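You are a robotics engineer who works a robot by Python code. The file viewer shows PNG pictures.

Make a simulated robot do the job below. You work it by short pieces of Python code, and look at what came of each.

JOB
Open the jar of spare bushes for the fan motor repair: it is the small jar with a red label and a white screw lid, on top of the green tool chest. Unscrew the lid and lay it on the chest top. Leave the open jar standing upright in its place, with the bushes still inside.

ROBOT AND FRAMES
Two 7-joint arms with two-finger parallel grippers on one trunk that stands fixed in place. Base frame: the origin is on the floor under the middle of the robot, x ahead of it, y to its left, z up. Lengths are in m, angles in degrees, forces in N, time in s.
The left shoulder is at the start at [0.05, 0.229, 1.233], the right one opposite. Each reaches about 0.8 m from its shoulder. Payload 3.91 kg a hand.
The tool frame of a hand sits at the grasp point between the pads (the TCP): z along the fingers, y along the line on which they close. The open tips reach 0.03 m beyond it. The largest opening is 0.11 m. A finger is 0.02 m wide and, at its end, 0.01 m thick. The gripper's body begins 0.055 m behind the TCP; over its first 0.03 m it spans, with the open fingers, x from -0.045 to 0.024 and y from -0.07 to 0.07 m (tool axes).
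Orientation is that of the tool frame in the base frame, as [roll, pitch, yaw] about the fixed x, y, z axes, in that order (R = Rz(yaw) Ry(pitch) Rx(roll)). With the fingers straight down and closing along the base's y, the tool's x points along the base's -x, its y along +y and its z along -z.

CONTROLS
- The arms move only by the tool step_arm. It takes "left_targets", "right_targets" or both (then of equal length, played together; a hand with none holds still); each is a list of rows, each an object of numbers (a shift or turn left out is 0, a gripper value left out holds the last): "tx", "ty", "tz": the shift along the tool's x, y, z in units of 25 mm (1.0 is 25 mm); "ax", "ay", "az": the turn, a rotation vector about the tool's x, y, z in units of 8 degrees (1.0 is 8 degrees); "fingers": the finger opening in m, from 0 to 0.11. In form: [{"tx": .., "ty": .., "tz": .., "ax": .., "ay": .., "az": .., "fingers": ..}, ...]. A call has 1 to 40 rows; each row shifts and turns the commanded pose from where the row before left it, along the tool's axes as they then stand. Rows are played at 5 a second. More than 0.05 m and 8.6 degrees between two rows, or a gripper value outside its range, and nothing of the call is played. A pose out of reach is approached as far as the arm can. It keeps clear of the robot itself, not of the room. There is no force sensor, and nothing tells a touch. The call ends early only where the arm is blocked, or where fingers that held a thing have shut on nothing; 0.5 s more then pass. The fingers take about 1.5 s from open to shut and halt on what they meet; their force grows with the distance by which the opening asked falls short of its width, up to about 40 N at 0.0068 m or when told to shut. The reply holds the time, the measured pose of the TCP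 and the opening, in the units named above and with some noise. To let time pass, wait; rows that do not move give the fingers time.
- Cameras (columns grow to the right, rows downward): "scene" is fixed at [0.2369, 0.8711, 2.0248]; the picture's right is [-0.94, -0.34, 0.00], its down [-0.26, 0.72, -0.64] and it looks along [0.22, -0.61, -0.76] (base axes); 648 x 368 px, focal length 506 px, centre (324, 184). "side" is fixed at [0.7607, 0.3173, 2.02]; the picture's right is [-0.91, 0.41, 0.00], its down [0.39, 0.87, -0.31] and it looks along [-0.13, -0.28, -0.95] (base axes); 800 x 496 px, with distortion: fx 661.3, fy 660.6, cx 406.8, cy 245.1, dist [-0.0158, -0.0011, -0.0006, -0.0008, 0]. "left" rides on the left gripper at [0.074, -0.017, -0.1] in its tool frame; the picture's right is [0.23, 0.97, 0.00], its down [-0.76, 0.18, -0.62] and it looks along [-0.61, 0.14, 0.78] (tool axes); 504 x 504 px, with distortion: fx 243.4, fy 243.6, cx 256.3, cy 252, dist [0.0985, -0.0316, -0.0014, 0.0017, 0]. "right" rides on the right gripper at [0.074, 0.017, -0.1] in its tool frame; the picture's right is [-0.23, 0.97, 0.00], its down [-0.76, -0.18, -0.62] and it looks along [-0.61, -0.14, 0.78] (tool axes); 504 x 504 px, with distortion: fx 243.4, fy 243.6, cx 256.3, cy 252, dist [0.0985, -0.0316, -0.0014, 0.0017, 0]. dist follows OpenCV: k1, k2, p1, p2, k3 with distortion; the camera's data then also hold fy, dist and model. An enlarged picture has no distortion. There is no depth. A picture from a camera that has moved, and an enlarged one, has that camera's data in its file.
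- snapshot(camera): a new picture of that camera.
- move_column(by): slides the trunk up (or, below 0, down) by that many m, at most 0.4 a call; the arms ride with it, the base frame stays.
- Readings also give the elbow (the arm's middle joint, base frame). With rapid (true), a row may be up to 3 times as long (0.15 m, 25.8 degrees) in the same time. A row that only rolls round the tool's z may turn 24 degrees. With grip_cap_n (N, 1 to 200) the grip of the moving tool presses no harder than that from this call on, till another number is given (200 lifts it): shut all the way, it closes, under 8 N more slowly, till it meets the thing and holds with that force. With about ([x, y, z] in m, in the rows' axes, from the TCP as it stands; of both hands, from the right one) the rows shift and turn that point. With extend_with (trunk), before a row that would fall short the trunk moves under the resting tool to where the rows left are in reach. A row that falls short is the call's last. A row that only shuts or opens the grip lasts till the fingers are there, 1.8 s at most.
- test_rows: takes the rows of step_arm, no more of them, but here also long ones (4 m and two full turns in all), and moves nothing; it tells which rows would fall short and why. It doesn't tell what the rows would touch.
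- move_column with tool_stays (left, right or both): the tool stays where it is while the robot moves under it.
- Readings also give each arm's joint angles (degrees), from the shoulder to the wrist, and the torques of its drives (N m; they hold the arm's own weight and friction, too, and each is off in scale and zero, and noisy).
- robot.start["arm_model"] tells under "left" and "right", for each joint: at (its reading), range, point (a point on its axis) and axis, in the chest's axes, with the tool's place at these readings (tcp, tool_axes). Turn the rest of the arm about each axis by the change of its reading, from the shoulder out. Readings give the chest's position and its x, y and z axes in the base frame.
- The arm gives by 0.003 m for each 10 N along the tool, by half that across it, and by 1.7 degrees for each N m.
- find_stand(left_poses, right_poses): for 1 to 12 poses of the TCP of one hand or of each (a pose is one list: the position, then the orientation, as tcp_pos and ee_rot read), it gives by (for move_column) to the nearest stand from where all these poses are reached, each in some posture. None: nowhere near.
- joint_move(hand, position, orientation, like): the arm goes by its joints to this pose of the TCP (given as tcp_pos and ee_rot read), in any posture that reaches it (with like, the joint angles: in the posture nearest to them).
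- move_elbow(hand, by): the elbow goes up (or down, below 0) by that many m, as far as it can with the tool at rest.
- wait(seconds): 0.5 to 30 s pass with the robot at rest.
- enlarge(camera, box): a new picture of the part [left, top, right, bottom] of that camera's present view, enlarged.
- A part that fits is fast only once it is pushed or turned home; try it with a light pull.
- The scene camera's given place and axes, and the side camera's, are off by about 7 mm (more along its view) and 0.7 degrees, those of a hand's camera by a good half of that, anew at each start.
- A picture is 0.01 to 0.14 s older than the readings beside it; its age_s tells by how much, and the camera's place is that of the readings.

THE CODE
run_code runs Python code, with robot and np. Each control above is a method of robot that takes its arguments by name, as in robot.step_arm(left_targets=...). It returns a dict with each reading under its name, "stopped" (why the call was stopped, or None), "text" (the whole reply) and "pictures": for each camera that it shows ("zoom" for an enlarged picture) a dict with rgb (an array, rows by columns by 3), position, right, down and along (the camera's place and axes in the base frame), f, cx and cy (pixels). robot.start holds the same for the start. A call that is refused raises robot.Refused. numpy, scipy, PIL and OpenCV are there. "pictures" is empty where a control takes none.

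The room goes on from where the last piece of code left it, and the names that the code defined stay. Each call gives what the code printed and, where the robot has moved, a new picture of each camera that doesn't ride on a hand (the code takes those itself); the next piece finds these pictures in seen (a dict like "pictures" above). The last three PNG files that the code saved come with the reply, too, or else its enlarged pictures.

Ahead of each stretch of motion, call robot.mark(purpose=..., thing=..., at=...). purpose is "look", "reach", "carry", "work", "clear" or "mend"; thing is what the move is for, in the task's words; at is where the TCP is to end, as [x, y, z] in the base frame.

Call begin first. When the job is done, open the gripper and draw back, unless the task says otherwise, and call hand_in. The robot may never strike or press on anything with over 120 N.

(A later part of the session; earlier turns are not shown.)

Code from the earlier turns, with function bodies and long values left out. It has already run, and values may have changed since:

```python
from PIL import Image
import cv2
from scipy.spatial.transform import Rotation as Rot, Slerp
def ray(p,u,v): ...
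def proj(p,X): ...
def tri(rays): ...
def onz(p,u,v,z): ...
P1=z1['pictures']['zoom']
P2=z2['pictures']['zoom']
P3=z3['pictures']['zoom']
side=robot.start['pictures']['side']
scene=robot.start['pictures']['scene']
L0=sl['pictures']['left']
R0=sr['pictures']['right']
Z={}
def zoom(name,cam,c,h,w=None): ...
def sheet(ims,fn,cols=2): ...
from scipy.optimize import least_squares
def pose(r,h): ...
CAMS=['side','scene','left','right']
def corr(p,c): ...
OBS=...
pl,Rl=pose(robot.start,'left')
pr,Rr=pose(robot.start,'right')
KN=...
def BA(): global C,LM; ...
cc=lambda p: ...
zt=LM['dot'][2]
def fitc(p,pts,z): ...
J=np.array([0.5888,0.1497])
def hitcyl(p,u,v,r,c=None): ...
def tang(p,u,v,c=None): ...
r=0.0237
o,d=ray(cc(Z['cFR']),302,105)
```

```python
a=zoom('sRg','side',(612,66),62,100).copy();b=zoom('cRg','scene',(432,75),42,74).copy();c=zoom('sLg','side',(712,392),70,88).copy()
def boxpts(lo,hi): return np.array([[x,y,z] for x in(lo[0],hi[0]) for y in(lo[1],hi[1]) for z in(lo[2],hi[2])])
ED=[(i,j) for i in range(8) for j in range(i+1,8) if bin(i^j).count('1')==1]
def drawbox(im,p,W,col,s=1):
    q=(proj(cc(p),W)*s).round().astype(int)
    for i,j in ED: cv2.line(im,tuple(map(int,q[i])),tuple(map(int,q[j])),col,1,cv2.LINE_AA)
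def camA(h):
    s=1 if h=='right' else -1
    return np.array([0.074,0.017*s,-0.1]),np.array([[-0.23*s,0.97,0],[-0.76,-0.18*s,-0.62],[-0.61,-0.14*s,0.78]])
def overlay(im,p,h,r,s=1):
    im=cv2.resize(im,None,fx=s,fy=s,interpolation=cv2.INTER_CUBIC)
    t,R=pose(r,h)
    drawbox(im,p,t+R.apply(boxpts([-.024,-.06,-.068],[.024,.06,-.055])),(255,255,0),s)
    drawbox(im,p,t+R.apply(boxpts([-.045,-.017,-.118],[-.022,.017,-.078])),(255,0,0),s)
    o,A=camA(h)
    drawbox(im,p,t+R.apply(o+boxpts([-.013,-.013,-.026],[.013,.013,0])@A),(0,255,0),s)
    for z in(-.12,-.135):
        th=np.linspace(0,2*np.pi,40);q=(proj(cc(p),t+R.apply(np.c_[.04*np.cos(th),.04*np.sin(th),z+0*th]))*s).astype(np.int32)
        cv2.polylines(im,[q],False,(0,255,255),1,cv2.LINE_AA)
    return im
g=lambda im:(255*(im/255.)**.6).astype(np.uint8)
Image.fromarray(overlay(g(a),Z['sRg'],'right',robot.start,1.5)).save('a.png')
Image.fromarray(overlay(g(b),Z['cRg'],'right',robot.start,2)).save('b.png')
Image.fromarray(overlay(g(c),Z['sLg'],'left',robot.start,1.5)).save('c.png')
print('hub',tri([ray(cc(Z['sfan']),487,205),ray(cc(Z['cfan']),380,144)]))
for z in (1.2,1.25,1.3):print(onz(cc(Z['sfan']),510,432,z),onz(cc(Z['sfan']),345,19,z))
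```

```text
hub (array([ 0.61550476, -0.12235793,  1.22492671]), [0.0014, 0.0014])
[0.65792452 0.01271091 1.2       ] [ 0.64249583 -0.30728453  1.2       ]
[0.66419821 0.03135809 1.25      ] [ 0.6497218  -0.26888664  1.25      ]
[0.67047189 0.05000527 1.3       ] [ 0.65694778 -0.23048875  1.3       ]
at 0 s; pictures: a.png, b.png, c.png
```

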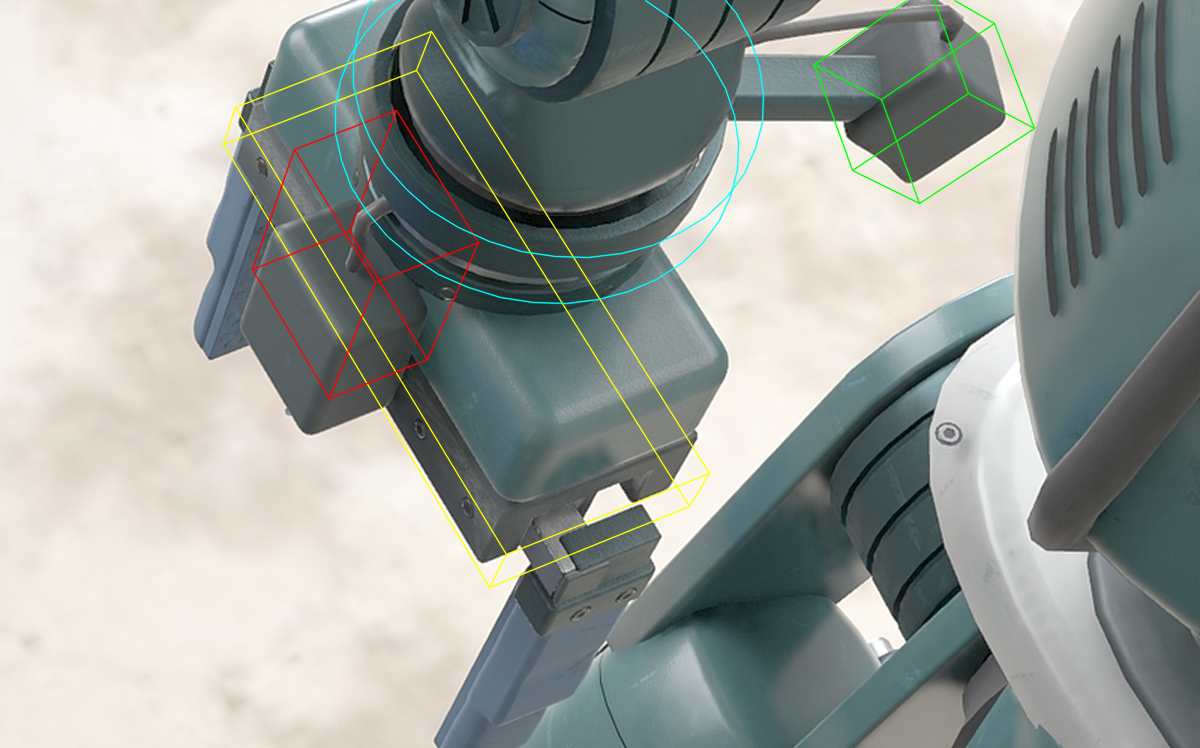

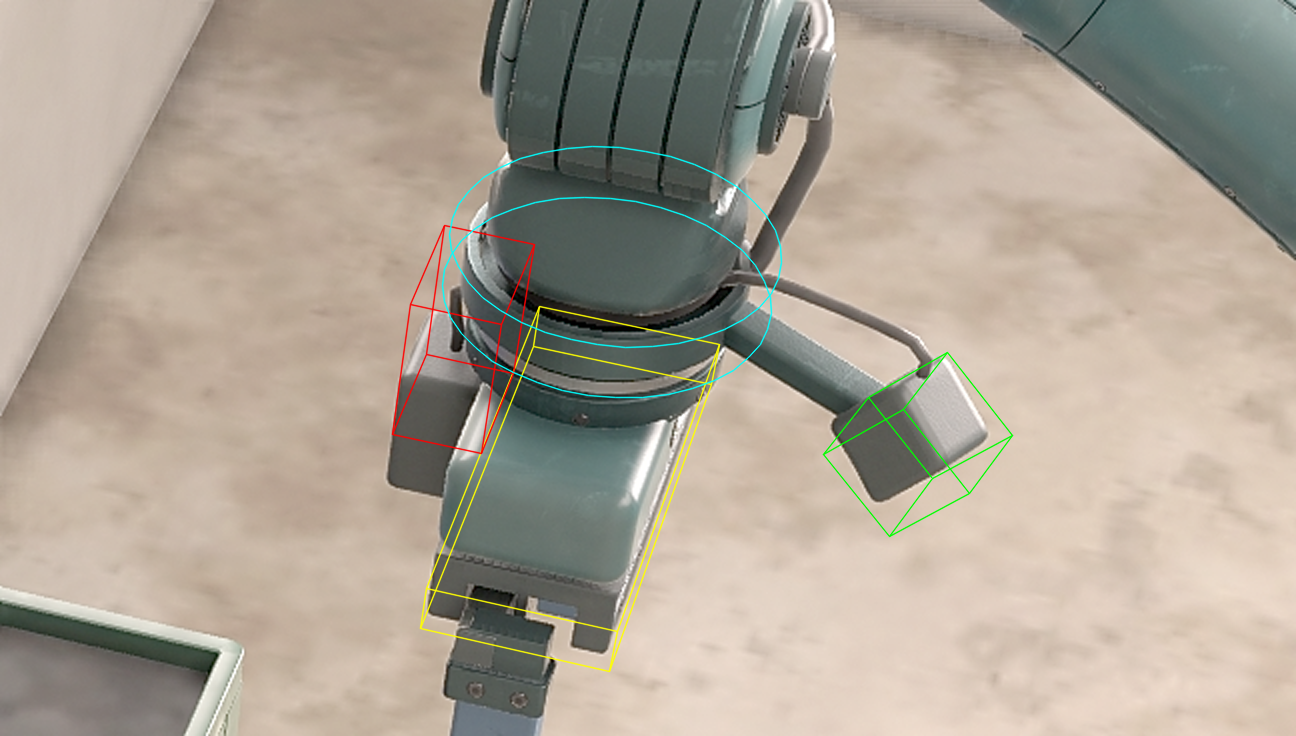

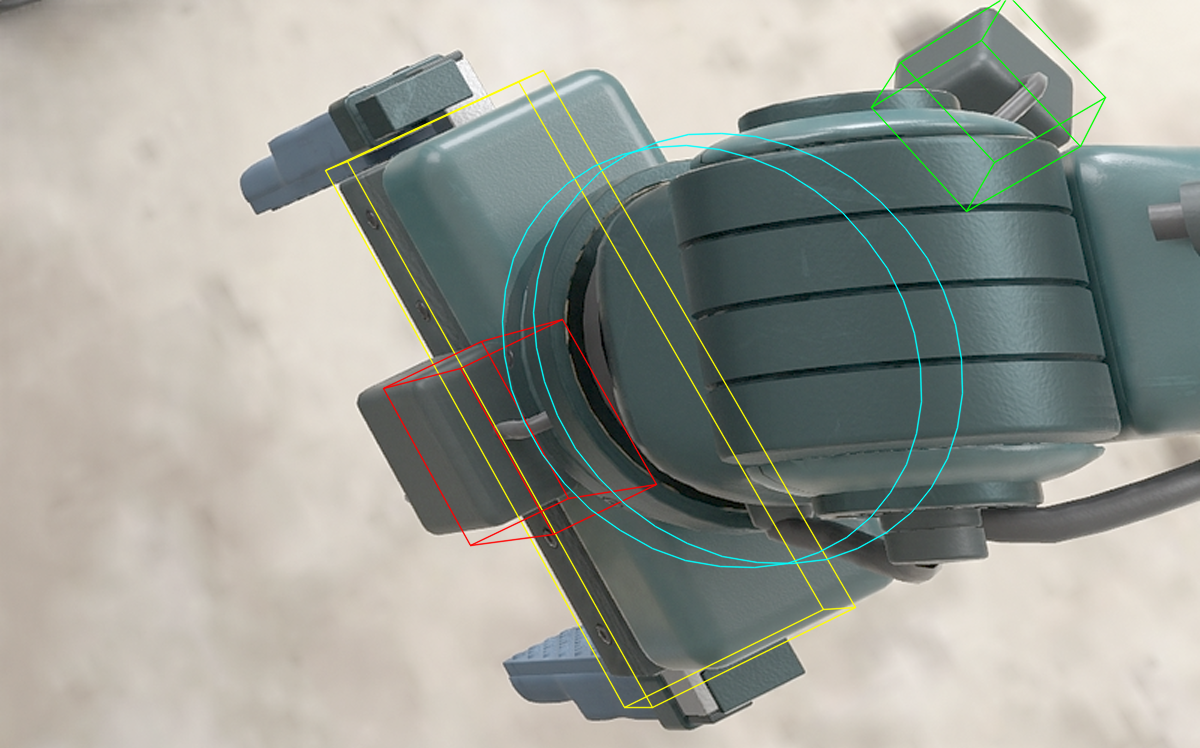

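```python
from scipy.spatial import cKDTree
AM=robot.start['arm_model'];CH=np.array(robot.start['chest position'])
def fk(h,q):
    m=AM[h];R=np.eye(3);t=np.zeros(3);pts=[]
    for i in range(7):
        p=np.array(m['point'][i]);a=np.array(m['axis'][i]);a=a/np.linalg.norm(a)
        pts.append(R@p+t+CH)
        Ri=Rot.from_rotvec(a*np.radians(q[i]-m['at'][i])).as_matrix()
        t=t+R@(p-Ri@p);R=R@Ri
    return R@np.array(m['tcp'])+t+CH,Rot.from_matrix(R@np.array(m['tool_axes']).T),np.array(pts)
def ik(h,p,R,q0,w=2e-5):
    lo,hi=np.array(AM[h]['range']).T
    def f(q):
        a,B,_=fk(h,q);return np.r_[a-p,.2*(B*R.inv()).as_rotvec(),w*(q-q0)]
    s=least_squares(f,np.clip(q0,lo+.1,hi-.1),bounds=(lo,hi));return s.x,np.linalg.norm(s.fun[:6])
def surf(lo,hi,st=.004):
    ax=[np.linspace(a,b,max(2,int(np.ceil((b-a)/st))+1)) for a,b in zip(lo,hi)]
    G=np.stack(np.meshgrid(*ax,indexing='ij'),-1).reshape(-1,3)
    return G[(np.isclose(G,lo)|np.isclose(G,hi)).any(1)]
def cloud(h,w):
    o,A=camA(h);L=[surf([-.024,-.056,-.1],[.024,.056,-.055]),surf([-.045,-.018,-.1],[-.022,.018,-.06]),o+surf([-.012,-.012,-.025],[.012,.012,0])@A]
    for s in(1,-1):
        L+=[surf([-.01,w/2,.012],[.01,w/2+.01,.03],.002)*[1,s,1],surf([-.011,w/2,-.055],[.011,w/2+.016,.012])*[1,s,1]]
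    th=np.linspace(0,2*np.pi,50)
    for z in np.arange(-.1,-.235,-.005): r=.038 if z>-.15 else .046;L.append(np.c_[r*np.cos(th),r*np.sin(th),z+0*th])
    for u in np.linspace(0,1,12): L.append((o-.013*A[2])*u+(1-u)*np.array([.03,0,-.125])+boxpts([-.006]*3,[.006]*3))
    return np.vstack(L)
def holdR(yaw,tilt):
    y,t=np.radians([yaw,tilt]);z=np.array([np.cos(t)*np.cos(y),np.cos(t)*np.sin(y),-np.sin(t)]);x=np.array([np.sin(t)*np.cos(y),np.sin(t)*np.sin(y),np.cos(t)])
    return Rot.from_matrix(np.stack([x,np.cross(z,x),z],1))
def downR(yaw): return Rot.from_euler('xyz',[180,0,yaw],degrees=True)
def dbox(P,lo,hi): return np.linalg.norm(np.maximum(np.maximum(np.array(lo)-P,P-np.array(hi)),0),axis=1).min()
def env(P):
    d=P-[.655,-.12,1.225];fan=np.hypot(np.maximum(np.hypot(d[:,1],d[:,2])-.155,0),np.maximum(abs(d[:,0])-.045,0)).min()
    return dict(mat=dbox(P,[.483,-.32,0],[.94,.36,.961]),rim=dbox(P,[.482,-.32,0],[.495,.36,.9685]),fan=fan,post=dbox(P,[.49,.445,0],[.95,1.3,1.51]))
for tilt in(16,19,22):
  for zc in(.987,.991):
    R=holdR(35,tilt);p=np.r_[J,zc]-R.apply([0,0,.012]);H=p+R.apply(cloud('right',.047));T=cKDTree(H)
    out=[]
    for w in(.04,.056):
        U=cloud('left',w)
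        out.append([round(min(T.query(np.r_[J,1.0505]+downR(a).apply(V))[0].min() for a in range(0,360,10)),4) for V in(U[U[:,2]>-.05],U[U[:,2]<=-.05])])
    print(tilt,zc,{k:round(v,4) for k,v in env(H).items()},out)
qr=np.array(robot.start['right_joint angles']);ql=np.array(robot.start['left_joint angles'])
for yaw in(25,35,45):
    R=holdR(yaw,19);p=np.r_[J,.99]-R.apply([0,0,.012])
    rv=(R*Rr.inv()).as_rotvec();print('yaw',yaw,np.degrees(rv).round(),np.degrees(np.linalg.norm(rv)))
    for v in(rv,rv*(1-2*np.pi/np.linalg.norm(rv))):
        q=qr.copy();e=0
        for u in np.linspace(0,1,21)[1:]:
            q,er=ik('right',pr+(p-pr)*u,Rot.from_rotvec(v*u)*Rr,q);e=max(e,er)
        print(q.round(),round(e,4),fk('right',q)[2][3].round(3))
q=ql.copy()
for u in np.linspace(0,1,11)[1:]:
    q,er=ik('left',pl+(np.r_[J,1.05]-pl)*u,downR(180-170*u),q)
print(q.round(),er,fk('left',q)[2][3])
```

```text
16 0.987 {'mat': np.float64(0.0026), 'rim': np.float64(0.0011), 'fan': np.float64(0.1006), 'post': np.float64(0.2564)} [[np.float64(0.015), np.float64(0.018)], [np.float64(0.0125), np.float64(0.018)]]
16 0.991 {'mat': np.float64(0.0066), 'rim': np.float64(0.0047), 'fan': np.float64(0.0994), 'post': np.float64(0.2564)} [[np.float64(0.0112), np.float64(0.0169)], [np.float64(0.0087), np.float64(0.0169)]]
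19 0.987 {'mat': np.float64(0.0069), 'rim': np.float64(0.0056), 'fan': np.float64(0.0971), 'post': np.float64(0.2562)} [[np.float64(0.0133), np.float64(0.0112)], [np.float64(0.0103), np.float64(0.0112)]]
19 0.991 {'mat': np.float64(0.0109), 'rim': np.float64(0.0093), 'fan': np.float64(0.0958), 'post': np.float64(0.2562)} [[np.float64(0.0096), np.float64(0.0107)], [np.float64(0.0068), np.float64(0.0107)]]
22 0.987 {'mat': np.float64(0.01), 'rim': np.float64(0.01), 'fan': np.float64(0.094), 'post': np.float64(0.2561)} [[np.float64(0.0115), np.float64(0.0046)], [np.float64(0.0082), np.float64(0.0046)]]
22 0.991 {'mat': np.float64(0.014), 'rim': np.float64(0.0136), 'fan': np.float64(0.0927), 'post': np.float64(0.2561)} [[np.float64(0.008), np.float64(0.0047)], [np.float64(0.0047), np.float64(0.0047)]]
yaw 25 [  92.   20. -129.] 159.7829541364764
[ 104.  -21. -147.   76. -164.   48.  144.] 0.0179 [ 0.332 -0.108  1.284]
[ 120.  -23. -147.   94. -164.   46. -172.] 0.1332 [ 0.303 -0.099  1.36 ]
yaw 35 [  87.   27. -122.] 151.73896078030805
[  23.  -23.  -19.   77. -164.   36.  -27.] 0.0231 [ 0.178 -0.103  0.98 ]
[ 122.  -23. -147.   94. -164.   43. -172.] 0.1433 [ 0.297 -0.099  1.37 ]
yaw 45 [  81.   34. -114.] 143.77400656990105
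[  44.    2.  -57.   77. -162.   31.   20.] 0.0 [ 0.275 -0.224  1.018]
[ 124.  -23. -147.   95. -164.   40. -172.] 0.1598 [ 0.293 -0.099  1.378]
[ -66.  147.   56.   85.  112.  -61. -127.] 0.06045350666776132 [0.30141064 0.38291674 1.33251212]
at 0 s; pictures: none, as the robot has not moved
```

```python
def rows_from(p0,R0,poses,fing=None):
    out=[]
    for k,(p,R) in enumerate(poses):
        t=R0.inv().apply(p-p0)/.025;a=np.degrees((R0.inv()*R).as_rotvec())/8
        r=dict(zip(('tx','ty','tz','ax','ay','az'),map(float,np.r_[t,a])))
        if fing is not None: r['fingers']=float(fing[k] if np.ndim(fing) else fing)
        out.append(r);p0,R0=p,R
    return out
us=np.linspace(0,1,25)[1:]
print(robot.test_rows(left_targets=rows_from(pl,Rl,[(pl+(np.r_[J,1.1]-pl)*u,downR(180-150*u)) for u in us]))['text'])
for yaw in(35,45):
    R=holdR(yaw,19);p=np.r_[J,.99]-R.apply([0,0,.012]);rv=(R*Rr.inv()).as_rotvec()
    t=robot.test_rows(right_targets=rows_from(pr,Rr,[(pr+(p-pr)*u,Rot.from_rotvec(rv*u)*Rr) for u in us]));print(t)
rng=np.random.default_rng(0)
def sols(h,p,R,n=60):
    lo,hi=np.array(AM[h]['range']).T;S=[]
    for i in range(n):
        q,e=ik(h,p,R,rng.uniform(lo,hi),1e-6)
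        if e<5e-4 and all(abs(q-s).max()>12 for s in S):S.append(q)
    return sorted(S,key=lambda q:(q[5]>0,q[2]))
np.set_printoptions(suppress=True,linewidth=160)
R=holdR(40,19);p=np.r_[J,.99]-R.apply([0,0,.012])
for q in sols('right',p,R):print('R',q.round(),fk('right',q)[2][3].round(3))
for q in sols('left',np.r_[J,1.05],downR(180)):print('L',q.round(),fk('left',q)[2][3].round(3))
```

```text
left hand would fall short: row 18, 19, 20, 21, 22, 23, 24 (row 18: joint 1, 2 at its end (1 is at the shoulder); short by 0.006 m and 2.0 degrees; another posture of the arm reaches the last pose; with extend_with the robot looks for a place from which the rows are in reach)
{'stopped': None, 'text': 'every row is in reach', 'every row is in reach': '', 'pictures': {}}
{'stopped': None, 'text': 'every row is in reach', 'every row is in reach': '', 'pictures': {}}
R [ 103.  -14. -147.   78.  -10.  -38.  -26.] [ 0.346 -0.146  1.282]
R [  78.    5. -107.   78.   -4.  -33.  -82.] [ 0.353 -0.24   1.162]
R [  51.    4.  -69.   78.    5.  -34. -134.] [ 0.295 -0.235  1.042]
R [  43.    0.  -57.   78.    7.  -34. -150.] [ 0.269 -0.215  1.013]
R [  33.   -8.  -42.   78.    9.  -36. -172.] [ 0.231 -0.176  0.986]
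R [ 27. -16. -31.  78.  10. -38. 171.] [ 0.202 -0.137  0.979]
R [ 24. -23. -21.  78.  10. -40. 158.] [ 0.181 -0.103  0.982]
L [ 102.   20. -112.   62.  108.  -80.   38.] [0.344 0.318 1.286]
L [ 94.  22. -97.  62.  96. -87.  40.] [0.345 0.326 1.252]
L [  73.   17.  -54.   62.   60. -108.   35.] [0.343 0.302 1.157]
L [  67.   11.  -37.   62.   43. -115.   29.] [0.339 0.273 1.126]
L [ 114.   12. -140.   62.  -45.   67. -150.] [0.338 0.279 1.342]
L [ 106.   18. -122.   62.  -63.   75. -144.] [0.342 0.307 1.308]
L [  97.   22. -103.   62.  -79.   84. -141.] [0.345 0.324 1.266]
L [  78.   19.  -64.   62. -111.  103. -142.] [0.345 0.314 1.179]
L [  69.   13.  -43.   62. -131.  113. -149.] [0.341 0.284 1.136]
at 0 s; pictures: scene, side
```

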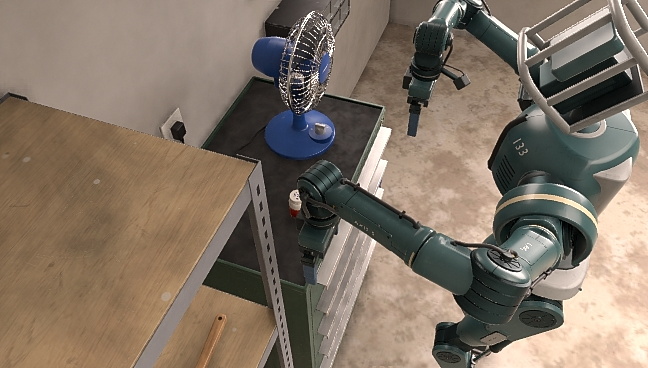

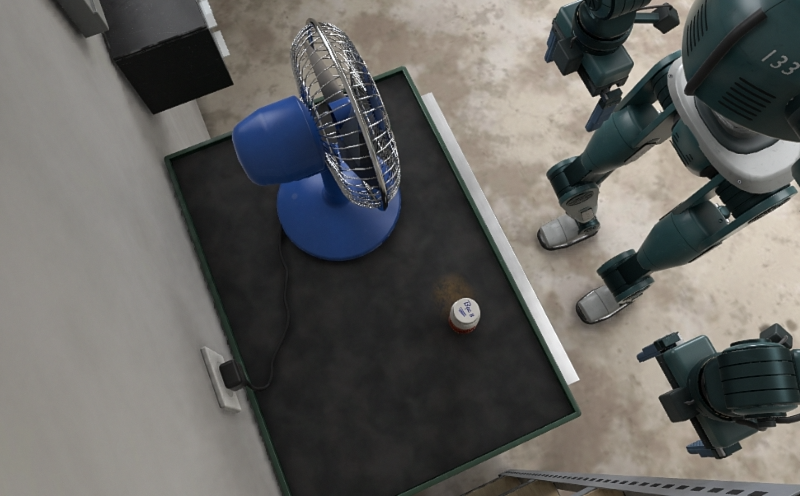

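```python
def armcloud(h,q,w):
    p,R,pts=fk(h,q);L=[p+R.apply(cloud(h,w)[::3])]
    sp=rng.normal(size=(60,3));sp/=np.linalg.norm(sp,axis=1)[:,None]
    for a,b,r in((pts[1],pts[3],.06),(pts[3],pts[5],.045)):
        for u in np.linspace(0,1,12):L.append(a+(b-a)*u+r*sp)
    return np.vstack(L)
def simj(h,q0,q1,other,w=.11):
    T=cKDTree(other);a=fk(h,q0)[0];b=fk(h,q1)[0]
    for u in np.linspace(0,1,11):
        q=q0+(q1-q0)*u;p,R,pts=fk(h,q);A=armcloud(h,q,w);e=env(A)
        s=np.clip((p-a)@(b-a)/((b-a)@(b-a)),0,1)
        print(round(u,1),p.round(3),'z',R.apply([0,0,1]).round(2),'off',round(np.linalg.norm(p-a-s*(b-a)),3),{k:round(float(v),3) for k,v in e.items()},'other',round(T.query(A)[0].min(),3))
qL1,e=ik('left',np.r_[J,1.11],downR(-20),np.array([102,20,-112,62,108,-80,-160.]));print(qL1.round(),e)
simj('left',ql,qL1,armcloud('right',qr,.11))
RH=holdR(38,19);pH=np.r_[J,.99]-RH.apply([0,0,.012]);pPre=pH-RH.apply([0,0,.075])
for q0 in([60,5,-80,85,2,-33,-118.],[60,5,-80,85,-160,33,40.]):
    qR1,e=ik('right',pPre,RH,np.array(q0));print(qR1.round(),e)
    simj('right',qr,qR1,armcloud('left',qL1,.11))
```

```text
[ 107.   20. -110.   60.  111.  -86. -163.] 1.5351627816875444e-06
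0.0 [0.435 0.379 1.205] z [-0. -0. -1.] off 0.0 {'mat': 0.218, 'rim': 0.21, 'fan': 0.318, 'post': 0.033} other 0.275
0.1 [0.412 0.459 1.196] z [ 0.07 -0.11 -0.99] off 0.084 {'mat': 0.225, 'rim': 0.217, 'fan': 0.402, 'post': 0.036} other 0.275
0.2 [0.391 0.506 1.157] z [ 0.12 -0.26 -0.96] off 0.143 {'mat': 0.22, 'rim': 0.213, 'fan': 0.462, 'post': 0.059} other 0.276
0.3 [0.388 0.514 1.102] z [ 0.14 -0.4  -0.9 ] off 0.177 {'mat': 0.195, 'rim': 0.189, 'fan': 0.487, 'post': 0.057} other 0.274
0.4 [0.407 0.485 1.048] z [ 0.13 -0.54 -0.83] off 0.192 {'mat': 0.149, 'rim': 0.146, 'fan': 0.481, 'post': 0.022} other 0.275
0.5 [0.441 0.427 1.011] z [ 0.06 -0.63 -0.77] off 0.199 {'mat': 0.063, 'rim': 0.061, 'fan': 0.446, 'post': 0.0} other 0.274
0.6 [0.479 0.354 0.996] z [-0.03 -0.66 -0.75] off 0.185 {'mat': 0.006, 'rim': 0.039, 'fan': 0.356, 'post': 0.0} other 0.276
0.7 [0.513 0.278 1.001] z [-0.13 -0.61 -0.78] off 0.152 {'mat': 0.016, 'rim': 0.014, 'fan': 0.259, 'post': 0.0} other 0.275
0.8 [0.54  0.215 1.023] z [-0.18 -0.47 -0.86] off 0.109 {'mat': 0.011, 'rim': 0.009, 'fan': 0.174, 'post': 0.059} other 0.271
0.9 [0.564 0.171 1.057] z [-0.14 -0.26 -0.95] off 0.061 {'mat': 0.05, 'rim': 0.067, 'fan': 0.104, 'post': 0.103} other 0.232
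1.0 [0.589 0.15  1.11 ] z [ 0. -0. -1.] off 0.0 {'mat': 0.119, 'rim': 0.128, 'fan': 0.058, 'post': 0.142} other 0.186
[  56.   17.  -80.   99.   -0.  -46. -117.] 3.405004881988147e-06
0.0 [ 0.351 -0.046  1.229] z [ 0.  0. -1.] off 0.0 {'mat': 0.268, 'rim': 0.261, 'fan': 0.214, 'post': 0.439} other 0.194
0.1 [0.33  0.007 1.21 ] z [-0.2   0.26 -0.94] off 0.053 {'mat': 0.25, 'rim': 0.243, 'fan': 0.195, 'post': 0.397} other 0.169
0.2 [0.313 0.055 1.208] z [-0.37  0.49 -0.79] off 0.101 {'mat': 0.257, 'rim': 0.251, 'fan': 0.17, 'post': 0.362} other 0.125
0.3 [0.309 0.097 1.219] z [-0.46  0.7  -0.56] off 0.14 {'mat': 0.263, 'rim': 0.256, 'fan': 0.155, 'post': 0.328} other 0.085
0.4 [0.322 0.13  1.234] z [-0.43  0.85 -0.29] off 0.166 {'mat': 0.238, 'rim': 0.231, 'fan': 0.147, 'post': 0.293} other 0.065
0.5 [0.352 0.152 1.244] z [-0.3   0.95 -0.06] off 0.18 {'mat': 0.214, 'rim': 0.207, 'fan': 0.145, 'post': 0.264} other 0.034
0.6 [0.395 0.163 1.239] z [-0.08  0.99  0.1 ] off 0.179 {'mat': 0.195, 'rim': 0.188, 'fan': 0.15, 'post': 0.253} other 0.01
0.7 [0.444 0.163 1.213] z [0.18 0.97 0.15] off 0.163 {'mat': 0.175, 'rim': 0.168, 'fan': 0.124, 'post': 0.255} other 0.021
0.8 [0.488 0.151 1.165] z [0.44 0.89 0.09] off 0.128 {'mat': 0.154, 'rim': 0.146, 'fan': 0.093, 'post': 0.242} other 0.001
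0.9 [0.517 0.129 1.098] z [ 0.65  0.76 -0.09] off 0.073 {'mat': 0.098, 'rim': 0.09, 'fan': 0.081, 'post': 0.25} other 0.001
1.0 [0.524 0.099 1.018] z [ 0.75  0.58 -0.33] off 0.0 {'mat': 0.036, 'rim': 0.029, 'fan': 0.103, 'post': 0.276} other 0.059
[  13.  -19.  -22.   99. -164.   49.  -26.] 0.017162955401234914
0.0 [ 0.351 -0.046  1.229] z [ 0.  0. -1.] off 0.0 {'mat': 0.268, 'rim': 0.261, 'fan': 0.214, 'post': 0.439} other 0.186
0.1 [0.364 0.002 1.205] z [ 0.02  0.17 -0.98] off 0.031 {'mat': 0.233, 'rim': 0.226, 'fan': 0.201, 'post': 0.388} other 0.148
0.2 [0.374 0.049 1.189] z [ 0.03  0.35 -0.94] off 0.063 {'mat': 0.208, 'rim': 0.201, 'fan': 0.19, 'post': 0.341} other 0.115
0.3 [0.384 0.09  1.179] z [ 0.04  0.53 -0.85] off 0.094 {'mat': 0.192, 'rim': 0.185, 'fan': 0.181, 'post': 0.299} other 0.087
0.4 [0.397 0.125 1.175] z [ 0.06  0.68 -0.73] off 0.119 {'mat': 0.168, 'rim': 0.162, 'fan': 0.172, 'post': 0.265} other 0.065
0.5 [0.415 0.149 1.171] z [ 0.12  0.8  -0.59] off 0.135 {'mat': 0.144, 'rim': 0.139, 'fan': 0.161, 'post': 0.245} other 0.051
0.6 [0.439 0.161 1.164] z [ 0.2   0.87 -0.45] off 0.139 {'mat': 0.15, 'rim': 0.147, 'fan': 0.139, 'post': 0.244} other 0.044
0.7 [0.467 0.161 1.149] z [ 0.32  0.89 -0.34] off 0.128 {'mat': 0.148, 'rim': 0.141, 'fan': 0.118, 'post': 0.256} other 0.008
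0.8 [0.495 0.148 1.119] z [ 0.46  0.85 -0.27] off 0.102 {'mat': 0.123, 'rim': 0.115, 'fan': 0.093, 'post': 0.248} other 0.007
0.9 [0.517 0.126 1.075] z [ 0.59  0.77 -0.25] off 0.059 {'mat': 0.086, 'rim': 0.079, 'fan': 0.083, 'post': 0.257} other 0.001
1.0 [0.527 0.095 1.016] z [ 0.71  0.65 -0.29] off 0.0 {'mat': 0.03, 'rim': 0.023, 'fan': 0.1, 'post': 0.281} other 0.062
at 0 s; pictures: none, as the robot has not moved
```

```python
import time
CL=cloud('left',.11)[::25]
sp=rng.normal(size=(40,3));sp/=np.linalg.norm(sp,axis=1)[:,None]
goal=np.r_[J,1.11]
def evalj(q1):
    a=fk('left',ql)[0];b=fk('left',q1)[0];P=[];post=[];off=0;tl=0
    for u in np.linspace(0,1,11):
        p,R,pts=fk('left',ql+(q1-ql)*u);P.append(p)
        A=np.vstack([p+R.apply(CL),pts[5]+.06*sp]);post.append(env(A)['post'])
        s=np.clip((p-a)@(b-a)/((b-a)@(b-a)),0,1);off=max(off,np.linalg.norm(p-a-s*(b-a)));tl=max(tl,np.degrees(np.arccos(-R.apply([0,0,1])[2])))
    P=np.array(P);L=np.linalg.norm(np.diff(P,axis=0),axis=1).sum()+np.linalg.norm(b-goal)
    return L,min(post[1:]),off,min(a[2],b[2])-P[:,2].min(),tl,min(post[3:])
res=[];t0=time.time()
for x in(.36,.42,.47,.52):
  for y in(.2,.26,.32):
    for z in(1.11,1.16):
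      for q0 in([100,45,-90,95,110,-85,-100.],[70,50,-60,95,90,-100,-100.],[125,35,-110,95,130,-75,-100.]):
        q,e=ik('left',np.array([x,y,z]),downR(40),np.array(q0))
        if e<1e-3:res.append((evalj(q),(x,y,z),q))
print(time.time()-t0)
for r in sorted([r for r in res if r[0][3]<.045 and r[0][2]<.19],key=lambda r:r[0][0])[:40]:print(np.round(r[0],3),r[1],r[2].round())
```

```text
2.7119009494781494
[ 0.585  0.041  0.121  0.019 10.693  0.083] (0.36, 0.32, 1.16) [  78.   70.  -53.  119.  100. -115.  -90.]
[0.595 0.04  0.122 0.006 8.041 0.082] (0.36, 0.32, 1.11) [  72.   73.  -56.  122.   95. -107.  -92.]
[ 0.598  0.043  0.122  0.03  15.199  0.083] (0.36, 0.26, 1.16) [  81.   61.  -56.  122.  101. -115.  -78.]
[ 0.6    0.038  0.139  0.036 13.185  0.041] (0.42, 0.32, 1.16) [  82.   62.  -58.  106.   94. -115.  -96.]
[ 0.603  0.036  0.145  0.018 10.639  0.043] (0.42, 0.32, 1.11) [  74.   64.  -58.  109.   89. -109.  -97.]
[ 0.607  0.038  0.144  0.027 13.956  0.046] (0.42, 0.26, 1.11) [  76.   56.  -60.  112.   89. -110.  -86.]
[ 0.608  0.041  0.128  0.015 11.982  0.084] (0.36, 0.26, 1.11) [  74.   63.  -57.  125.   95. -109.  -79.]
[ 0.612  0.041  0.141  0.029 19.839  0.047] (0.42, 0.26, 1.11) [104.  59. -95. 112.  99. -94. -88.]
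[ 0.613  0.044  0.124  0.03  19.639  0.077] (0.36, 0.26, 1.16) [ 110.   65.  -90.  122.  107. -101.  -81.]
[ 0.614  0.043  0.132  0.026 14.703  0.08 ] (0.36, 0.32, 1.16) [ 109.   74.  -88.  119.  105. -105.  -92.]
[ 0.618  0.037  0.144  0.043 18.218  0.037] (0.42, 0.32, 1.16) [ 109.   65.  -91.  106.  102. -103.  -98.]
[ 0.621  0.018  0.151  0.043 22.894  0.018] (0.47, 0.26, 1.11) [104.  53. -96.  99.  99. -93. -94.]
[ 0.622  0.04   0.151  0.024 15.827  0.04 ] (0.42, 0.32, 1.11) [104.  67. -94. 109.  98. -96. -98.]
[ 0.623  0.043  0.132  0.016 16.556  0.079] (0.36, 0.26, 1.11) [105.  67. -93. 125. 101. -95. -81.]
[ 0.624  0.007  0.155  0.041 16.026  0.007] (0.47, 0.26, 1.11) [  78.   50.  -62.   99.   85. -110.  -93.]
[ 0.625  0.042  0.135  0.012 12.04   0.081] (0.36, 0.32, 1.11) [103.  76. -91. 122.  99. -98. -93.]
[ 0.626  0.038  0.134  0.032 24.454  0.038] (0.42, 0.2, 1.11) [105.  50. -95. 112. 101. -92. -79.]
[ 0.63   0.038  0.137  0.034 28.334  0.038] (0.42, 0.26, 1.11) [ 129.   54. -126.  112.  109.  -80.  -91.]
[ 0.631  0.     0.162  0.031 13.06   0.   ] (0.47, 0.32, 1.11) [  77.   57.  -60.   97.   85. -110. -102.]
[ 0.633  0.043  0.12   0.041 20.191  0.074] (0.36, 0.2, 1.16) [  84.   50.  -59.  122.  101. -114.  -67.]
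[ 0.635  0.045  0.112  0.036 25.18   0.073] (0.36, 0.2, 1.16) [112.  55. -91. 122. 109. -97. -72.]
[ 0.635  0.039  0.144  0.039 18.037  0.039] (0.42, 0.2, 1.11) [  78.   47.  -62.  112.   89. -111.  -77.]
[ 0.635  0.048  0.122  0.037 26.27   0.074] (0.36, 0.26, 1.16) [ 136.   62. -120.  122.  113.  -90.  -86.]
[ 0.639  0.006  0.161  0.039 19.423  0.006] (0.47, 0.32, 1.11) [ 103.   60.  -96.   97.   97.  -95. -103.]
[ 0.64   0.035  0.125  0.032 33.826  0.035] (0.42, 0.2, 1.11) [ 128.   44. -125.  112.  113.  -75.  -84.]
[ 0.64   0.047  0.136  0.034 20.056  0.077] (0.36, 0.32, 1.16) [ 134.   72. -117.  119.  109.  -97.  -95.]
[ 0.642  0.047  0.129  0.019 23.711  0.076] (0.36, 0.26, 1.11) [ 131.   63. -124.  125.  107.  -84.  -84.]
[ 0.644  0.038  0.15   0.035 23.277  0.038] (0.42, 0.32, 1.11) [ 129.   63. -126.  109.  106.  -85. -100.]
[ 0.644  0.044  0.125  0.019 22.039  0.075] (0.36, 0.2, 1.11) [106.  56. -94. 125. 102. -92. -71.]
[ 0.644  0.042  0.132  0.026 16.791  0.077] (0.36, 0.2, 1.11) [  77.   52.  -60.  125.   94. -110.  -68.]
[ 0.647  0.046  0.14   0.018 17.203  0.079] (0.36, 0.32, 1.11) [ 129.   74. -121.  122.  103.  -91.  -94.]
[ 0.655  0.048  0.108  0.035 33.026  0.064] (0.36, 0.2, 1.16) [ 137.   50. -120.  122.  118.  -82.  -78.]
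[ 0.667  0.047  0.117  0.016 30.816  0.066] (0.36, 0.2, 1.11) [ 131.   50. -124.  125.  111.  -76.  -76.]
at 0 s; pictures: none, as the robot has not moved
```

```python
W=np.array([.38,.28,1.16])
qW,e=ik('left',W,downR(40),np.array([105,64,-85,116,105,-103,-88.]));print(qW.round(),e,np.round(evalj(qW),3))
simj('left',ql,qW,armcloud('right',qr,.11))
robot.mark(purpose='reach',thing='white screw lid of the jar',at=W.tolist())
r=robot.joint_move(hand='left',position=W.tolist(),orientation=[180,0,40],like=qW.tolist());print(r['text'])
```

```text
[ 105.   66.  -85.  117.  105. -104.  -86.] 3.394569873499923e-07 [ 0.605  0.043  0.13   0.034 17.998  0.069]
0.0 [0.435 0.379 1.205] z [-0. -0. -1.] off 0.0 {'mat': 0.218, 'rim': 0.21, 'fan': 0.318, 'post': 0.033} other 0.277
0.1 [0.403 0.426 1.21 ] z [ 0.02 -0.02 -1.  ] off 0.058 {'mat': 0.232, 'rim': 0.225, 'fan': 0.379, 'post': 0.043} other 0.276
0.2 [0.373 0.456 1.2  ] z [ 0.04 -0.07 -1.  ] off 0.099 {'mat': 0.242, 'rim': 0.235, 'fan': 0.424, 'post': 0.071} other 0.276
0.3 [0.353 0.466 1.18 ] z [ 0.04 -0.14 -0.99] off 0.122 {'mat': 0.246, 'rim': 0.239, 'fan': 0.453, 'post': 0.091} other 0.277
0.4 [0.344 0.458 1.158] z [ 0.04 -0.21 -0.98] off 0.13 {'mat': 0.23, 'rim': 0.224, 'fan': 0.465, 'post': 0.097} other 0.275
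0.5 [0.346 0.436 1.139] z [ 0.02 -0.28 -0.96] off 0.124 {'mat': 0.192, 'rim': 0.187, 'fan': 0.45, 'post': 0.084} other 0.28
0.6 [0.354 0.404 1.128] z [-0.   -0.31 -0.95] off 0.106 {'mat': 0.158, 'rim': 0.151, 'fan': 0.421, 'post': 0.067} other 0.274
0.7 [0.364 0.368 1.126] z [-0.03 -0.3  -0.95] off 0.081 {'mat': 0.143, 'rim': 0.135, 'fan': 0.381, 'post': 0.07} other 0.274
0.8 [0.373 0.332 1.132] z [-0.04 -0.25 -0.97] off 0.052 {'mat': 0.148, 'rim': 0.141, 'fan': 0.328, 'post': 0.077} other 0.277
0.9 [0.378 0.301 1.144] z [-0.04 -0.14 -0.99] off 0.025 {'mat': 0.162, 'rim': 0.154, 'fan': 0.288, 'post': 0.076} other 0.238
1.0 [0.38 0.28 1.16] z [-0. -0. -1.] off 0.0 {'mat': 0.178, 'rim': 0.17, 'fan': 0.265, 'post': 0.097} other 0.199
time: 4.6
left_tcp_pos: [0.3799, 0.2788, 1.1597]
left_ee_rot: [-179.7, 0.2, 40.1]
left_width: 0.11
left_joint angles: [101.5, 64.8, -80.7, 116.6, 103.8, -105.6, -85.9]
left_joint torques: [11.1, -1.18, 6.06, -1.34, -0.16, -0.23, -0.03]
left_elbow: [0.2006, 0.5018, 1.265]
right_tcp_pos: [0.3499, -0.0447, 1.2288]
right_ee_rot: [180.0, 0.0, -179.9]
right_width: 0.1101
right_joint angles: [108.5, 22.8, -75.1, 106.4, -66.6, 105.3, -91.0]
right_joint torques: [15.05, -0.15, 7.02, -1.83, 0.05, 0.08, 0.03]
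right_elbow: [0.3235, -0.3305, 1.3312]
trunk travel left (down, up): [-0.453, 0.05]
chest position: [0.0012, -0.0012, 1.2335]
chest axes: [[1.0, 0.0, -0.0001], [0.0, 1.0, 0.0001], [0.0001, -0.0001, 1.0]]
at 5 s; pictures: scene, side
```

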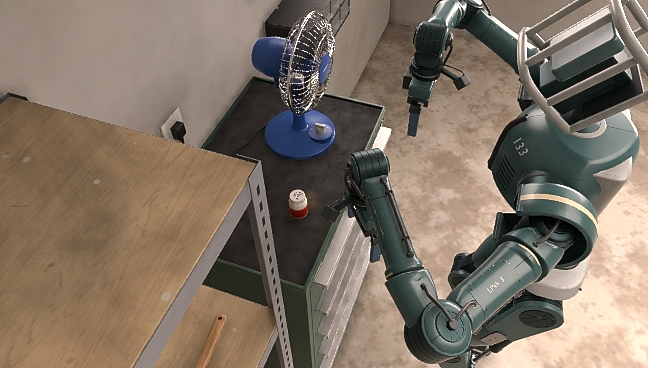

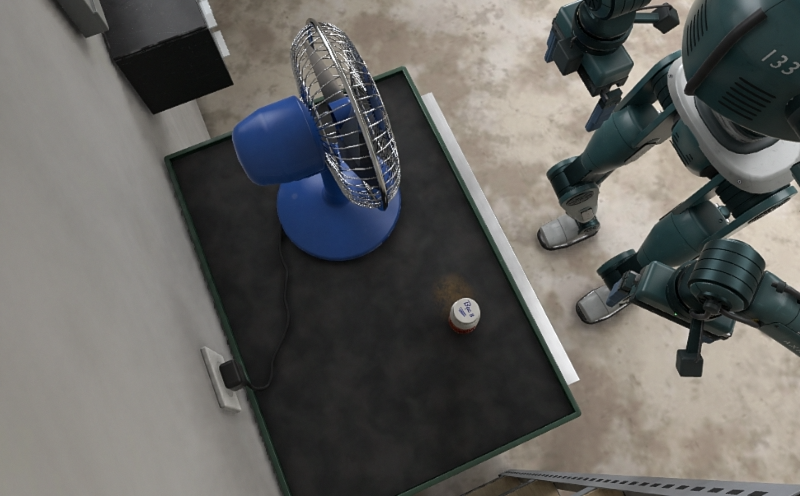

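```python
Image.fromarray(zoom('cjar','scene',(299,204),24,42)).resize((1296,736),Image.LANCZOS).save('a.png')
def smooth(n): u=np.linspace(0,1,n+1)[1:];return u*u*(3-2*u)
def bez(P,u):
    P=[np.array(p,float) for p in P]
    while len(P)>1:P=[a+(b-a)*u for a,b in zip(P[:-1],P[1:])]
    return P[0]
pl1,Rl1=pose(r,'left');pr1,Rr1=pose(r,'right')
N=20;us=smooth(N)
for yaw in(45,52,58):
    RH=holdR(yaw,19);pH=np.r_[J,.99]-RH.apply([0,0,.012]);pPre=pH-RH.apply([0,0,.05])+[0,0,.008]
    rv=(RH*Rr1.inv()).as_rotvec()
    PR=[(bez([pr1,pPre-RH.apply([0,0,.05])+[0,0,.03],pPre],u),Rot.from_rotvec(rv*u)*Rr1) for u in us]
    PL=[(bez([pl1,np.r_[J+[-.03,.02],1.15],np.r_[J,1.10]],u),downR(40-60*u)) for u in us]
    print(yaw,robot.test_rows(left_targets=rows_from(pl1,Rl1,PL+[PL[-1]]),right_targets=rows_from(pr1,Rr1,PR+[(pH,RH)]))['text'])
    a=np.array(r['left_joint angles']);b=np.array(r['right_joint angles'])
    for k,(A,B) in enumerate(zip(PL+[PL[-1]],PR+[(pH,RH)])):
        a,e1=ik('left',*A,a);b,e2=ik('right',*B,b)
        if k%2==0 or k>=N-1:
            ca=armcloud('left',a,.08);cb=armcloud('right',b,.09)
            print(k,a.round(),b.round(),round(e1+e2,4),'gap',round(cKDTree(ca).query(cb)[0].min(),3),{k:round(float(v),3) for k,v in env(np.vstack([ca,cb])).items()})
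```

```text
45 every row is in reach
0 [ 101.   65.  -81.  117.  104. -105.  -86.] [108.  23. -75. 106. -67. 105. -90.] 0.0 gap 0.204 {'mat': 0.18, 'rim': 0.172, 'fan': 0.212, 'post': 0.098}
2 [ 101.   61.  -81.  113.  102. -105.  -89.] [105.  23. -76. 104. -69. 100. -87.] 0.0 gap 0.18 {'mat': 0.173, 'rim': 0.166, 'fan': 0.19, 'post': 0.102}
4 [ 100.   54.  -82.  106.  100. -104.  -96.] [100.  23. -78. 101. -72.  92. -82.] 0.0 gap 0.141 {'mat': 0.166, 'rim': 0.158, 'fan': 0.155, 'post': 0.122}
6 [  99.   47.  -83.   98.   98. -103. -105.] [ 93.  24. -78.  97. -76.  80. -73.] 0.0 gap 0.098 {'mat': 0.156, 'rim': 0.149, 'fan': 0.122, 'post': 0.119}
8 [  98.   40.  -84.   88.   96. -102. -116.] [ 86.  25. -79.  95. -82.  65. -62.] 0.0 gap 0.058 {'mat': 0.112, 'rim': 0.105, 'fan': 0.088, 'post': 0.115}
10 [  97.   33.  -84.   79.   94. -100. -128.] [ 78.  25. -79.  94. -91.  49. -45.] 0.0 gap 0.037 {'mat': 0.075, 'rim': 0.068, 'fan': 0.065, 'post': 0.119}
12 [  96.   28.  -85.   71.   93.  -99. -140.] [  70.   23.  -78.   94. -108.   37.  -22.] 0.0 gap 0.036 {'mat': 0.052, 'rim': 0.044, 'fan': 0.064, 'post': 0.121}
14 [  95.   25.  -86.   66.   92.  -98. -149.] [  58.   19.  -70.   94. -133.   36.    2.] 0.0 gap 0.039 {'mat': 0.042, 'rim': 0.036, 'fan': 0.068, 'post': 0.125}
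16 [  95.   23.  -86.   62.   91.  -97. -156.] [  47.   14.  -62.   93. -152.   37.   16.] 0.0 gap 0.044 {'mat': 0.039, 'rim': 0.036, 'fan': 0.061, 'post': 0.13}
18 [  94.   22.  -86.   61.   91.  -97. -160.] [  42.   10.  -57.   92. -161.   38.   22.] 0.0 gap 0.046 {'mat': 0.036, 'rim': 0.029, 'fan': 0.059, 'post': 0.13}
19 [  94.   22.  -86.   61.   91.  -96. -161.] [  41.    9.  -56.   92. -163.   39.   23.] 0.0 gap 0.047 {'mat': 0.035, 'rim': 0.028, 'fan': 0.059, 'post': 0.13}
20 [  94.   22.  -86.   61.   91.  -96. -161.] [  44.    2.  -58.   77. -162.   31.   21.] 0.0 gap 0.016 {'mat': 0.011, 'rim': 0.012, 'fan': 0.059, 'post': 0.129}
52 every row is in reach
0 [ 101.   65.  -81.  117.  104. -105.  -86.] [108.  23. -75. 106. -67. 105. -91.] 0.0 gap 0.204 {'mat': 0.18, 'rim': 0.172, 'fan': 0.211, 'post': 0.098}
2 [ 101.   61.  -81.  113.  102. -105.  -89.] [105.  23. -76. 104. -69. 100. -88.] 0.0 gap 0.181 {'mat': 0.173, 'rim': 0.166, 'fan': 0.188, 'post': 0.102}
4 [ 100.   54.  -82.  106.  100. -104.  -96.] [100.  23. -78. 100. -72.  92. -83.] 0.0 gap 0.143 {'mat': 0.166, 'rim': 0.158, 'fan': 0.15, 'post': 0.122}
6 [  99.   47.  -83.   98.   98. -103. -105.] [ 93.  24. -78.  95. -75.  81. -76.] 0.0 gap 0.1 {'mat': 0.154, 'rim': 0.147, 'fan': 0.111, 'post': 0.121}
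8 [  98.   40.  -84.   88.   96. -102. -116.] [ 86.  24. -78.  92. -78.  68. -67.] 0.0 gap 0.061 {'mat': 0.11, 'rim': 0.103, 'fan': 0.079, 'post': 0.115}
10 [  97.   33.  -84.   79.   94. -100. -128.] [ 78.  24. -78.  90. -83.  53. -55.] 0.0 gap 0.04 {'mat': 0.075, 'rim': 0.067, 'fan': 0.054, 'post': 0.119}
12 [  96.   28.  -85.   71.   93.  -99. -140.] [ 72.  24. -79.  89. -93.  38. -37.] 0.0 gap 0.038 {'mat': 0.053, 'rim': 0.045, 'fan': 0.049, 'post': 0.122}
14 [  95.   25.  -86.   66.   92.  -98. -149.] [  64.   21.  -76.   90. -114.   30.  -13.] 0.0 gap 0.042 {'mat': 0.043, 'rim': 0.036, 'fan': 0.057, 'post': 0.125}
16 [  95.   23.  -86.   62.   91.  -97. -156.] [  53.   17.  -66.   90. -135.   31.    5.] 0.0 gap 0.046 {'mat': 0.039, 'rim': 0.036, 'fan': 0.061, 'post': 0.127}
18 [  94.   22.  -86.   61.   91.  -97. -160.] [  47.   14.  -61.   89. -145.   32.   13.] 0.0 gap 0.047 {'mat': 0.036, 'rim': 0.029, 'fan': 0.059, 'post': 0.131}
19 [  94.   22.  -86.   61.   91.  -96. -161.] [  46.   13.  -60.   89. -147.   32.   13.] 0.0 gap 0.048 {'mat': 0.035, 'rim': 0.028, 'fan': 0.059, 'post': 0.129}
20 [  94.   22.  -86.   61.   91.  -96. -161.] [  49.    6.  -63.   74. -144.   25.   10.] 0.0 gap 0.017 {'mat': 0.011, 'rim': 0.016, 'fan': 0.059, 'post': 0.135}
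58 every row is in reach
0 [ 101.   65.  -81.  117.  104. -105.  -86.] [108.  23. -75. 106. -67. 105. -91.] 0.0 gap 0.204 {'mat': 0.18, 'rim': 0.172, 'fan': 0.211, 'post': 0.098}
2 [ 101.   61.  -81.  113.  102. -105.  -89.] [105.  23. -76. 103. -69. 101. -89.] 0.0 gap 0.181 {'mat': 0.173, 'rim': 0.166, 'fan': 0.186, 'post': 0.102}
4 [ 100.   54.  -82.  106.  100. -104.  -96.] [100.  23. -78.  99. -71.  93. -85.] 0.0 gap 0.144 {'mat': 0.166, 'rim': 0.158, 'fan': 0.145, 'post': 0.122}
6 [  99.   47.  -83.   98.   98. -103. -105.] [ 93.  23. -78.  93. -74.  83. -79.] 0.0 gap 0.102 {'mat': 0.153, 'rim': 0.146, 'fan': 0.102, 'post': 0.123}
8 [  98.   40.  -84.   88.   96. -102. -116.] [ 86.  23. -78.  88. -76.  70. -72.] 0.0 gap 0.063 {'mat': 0.109, 'rim': 0.102, 'fan': 0.07, 'post': 0.116}
10 [  97.   33.  -84.   79.   94. -100. -128.] [ 78.  23. -78.  86. -78.  56. -62.] 0.0 gap 0.042 {'mat': 0.074, 'rim': 0.067, 'fan': 0.044, 'post': 0.118}
12 [  96.   28.  -85.   71.   93.  -99. -140.] [ 72.  23. -78.  85. -83.  41. -49.] 0.0 gap 0.041 {'mat': 0.053, 'rim': 0.046, 'fan': 0.035, 'post': 0.124}
14 [  95.   25.  -86.   66.   92.  -98. -149.] [ 68.  22. -79.  85. -94.  28. -30.] 0.0 gap 0.044 {'mat': 0.043, 'rim': 0.037, 'fan': 0.044, 'post': 0.126}
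16 [  95.   23.  -86.   62.   91.  -97. -156.] [  60.   20.  -74.   86. -115.   24.   -8.] 0.0 gap 0.047 {'mat': 0.039, 'rim': 0.037, 'fan': 0.053, 'post': 0.128}
18 [  94.   22.  -86.   61.   91.  -97. -160.] [  54.   17.  -68.   86. -128.   25.    2.] 0.0 gap 0.049 {'mat': 0.036, 'rim': 0.03, 'fan': 0.059, 'post': 0.132}
19 [  94.   22.  -86.   61.   91.  -96. -161.] [  53.   17.  -67.   86. -130.   26.    4.] 0.0 gap 0.049 {'mat': 0.035, 'rim': 0.029, 'fan': 0.059, 'post': 0.132}
20 [  94.   22.  -86.   61.   91.  -96. -161.] [  56.    8.  -71.   71. -124.   19.   -2.] 0.0 gap 0.017 {'mat': 0.011, 'rim': 0.022, 'fan': 0.059, 'post': 0.132}
at 5 s; pictures: scene, side, a.png
```

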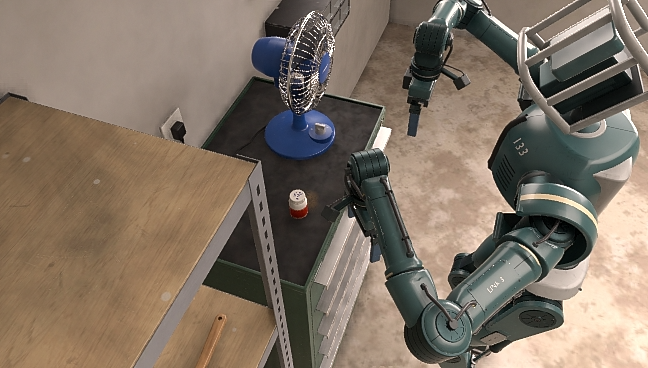

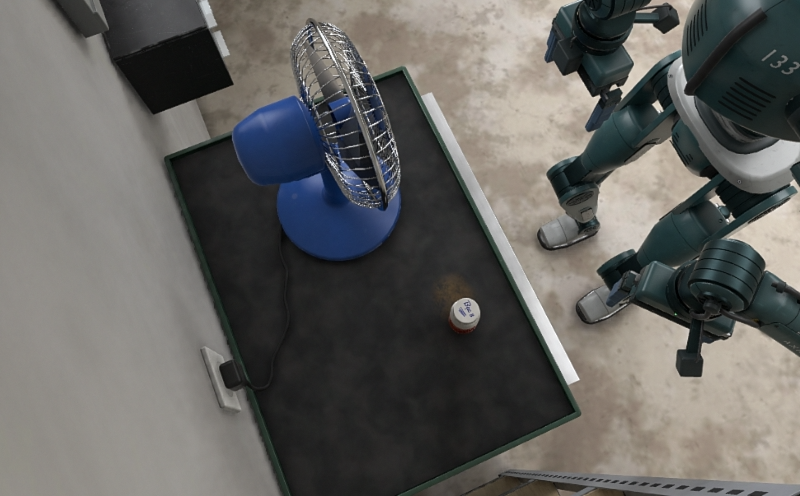

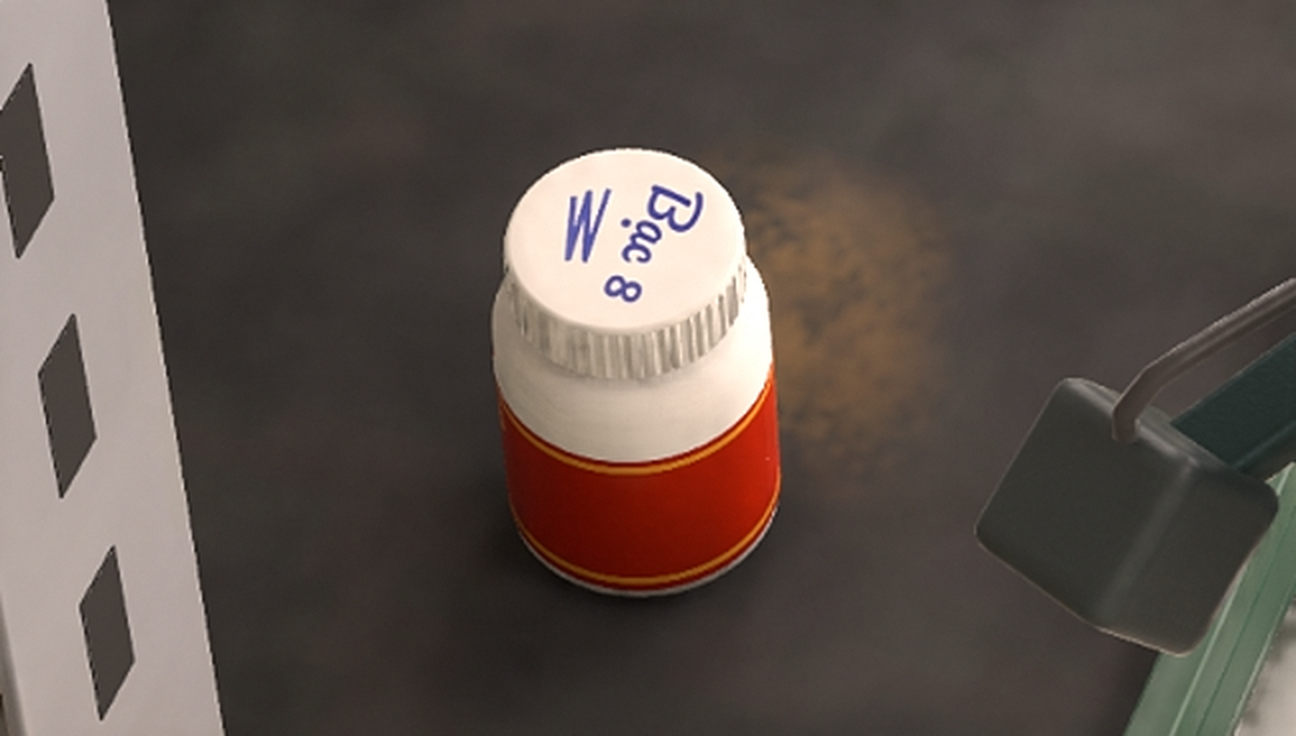

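```python
N=26;us=smooth(N)
RH=holdR(50,19);pH=np.r_[J,.99]-RH.apply([0,0,.012]);pPre=pH-RH.apply([0,0,.045])+[0,0,.008]
rv=(RH*Rr1.inv()).as_rotvec()
PR=[(bez([pr1,pPre-RH.apply([0,0,.05])+[-.02,0,.03],pPre],u),Rot.from_rotvec(rv*u)*Rr1) for u in us]
PL=[(bez([pl1,np.r_[J+[-.02,.05],1.15],np.r_[J,1.09]],u),downR(40-60*u)) for u in us**1.2]
robot.mark(purpose='reach',thing='jar of spare bushes (right hand) and its lid (left hand)',at=pPre.tolist())
r=robot.step_arm(left_targets=rows_from(pl1,Rl1,PL,np.linspace(.11,.062,N)),right_targets=rows_from(pr1,Rr1,PR,np.linspace(.11,.078,N)));print(r['text']);print(pPre,RH.as_euler('xyz',degrees=True))
def snap(c):
    p=robot.snapshot(camera=c)['pictures'][c];p['cam']=c;return p
L1=snap('left');R1=snap('right');sheet([L1['rgb'],R1['rgb']],'a.png')
def zat(name,p,X,h):
    u=proj(cc(p),X)[0];return zoom(name,p['cam'],u,h)
sheet([zat('l1',L1,np.r_[J,1.01],62),zat('r1',R1,np.r_[J,1.0],75)],'b.png')
```

```text
time: 10.4
left_tcp_pos: [0.5899, 0.1502, 1.0918]
left_ee_rot: [-179.9, -0.6, -19.8]
left_width: 0.0623
left_joint angles: [93.9, 21.7, -87.0, 61.0, 90.7, -95.1, -160.3]
left_joint torques: [18.21, -0.77, 5.67, -0.16, -0.14, -0.12, 0.05]
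left_elbow: [0.3417, 0.3294, 1.2529]
right_tcp_pos: [0.554, 0.1062, 1.0169]
right_ee_rot: [179.6, -70.8, 50.5]
right_width: 0.0777
right_joint angles: [49.6, 14.1, -64.8, 89.1, -152.7, 31.5, 23.6]
right_joint torques: [16.59, -3.28, 7.04, 4.69, -0.19, -0.54, -0.06]
right_elbow: [0.2877, -0.2856, 1.0388]
left joints allow a turn about the tool's z of: [10.0, -330.0]
right joints allow a turn about the tool's z of: [110.0, -220.0]
trunk travel left (down, up): [-0.453, 0.05]
chest position: [-0.0001, 0.0003, 1.2309]
chest axes: [[1.0, 0.0, 0.0], [0.0, 1.0, 0.0], [0.0, 0.0, 1.0]]
[0.55415725 0.10841437 1.01655738] [180. -71.  50.]
a.png cell 504 504
b.png cell 504 504
at 10 s; pictures: scene, side, a.png, b.png
```

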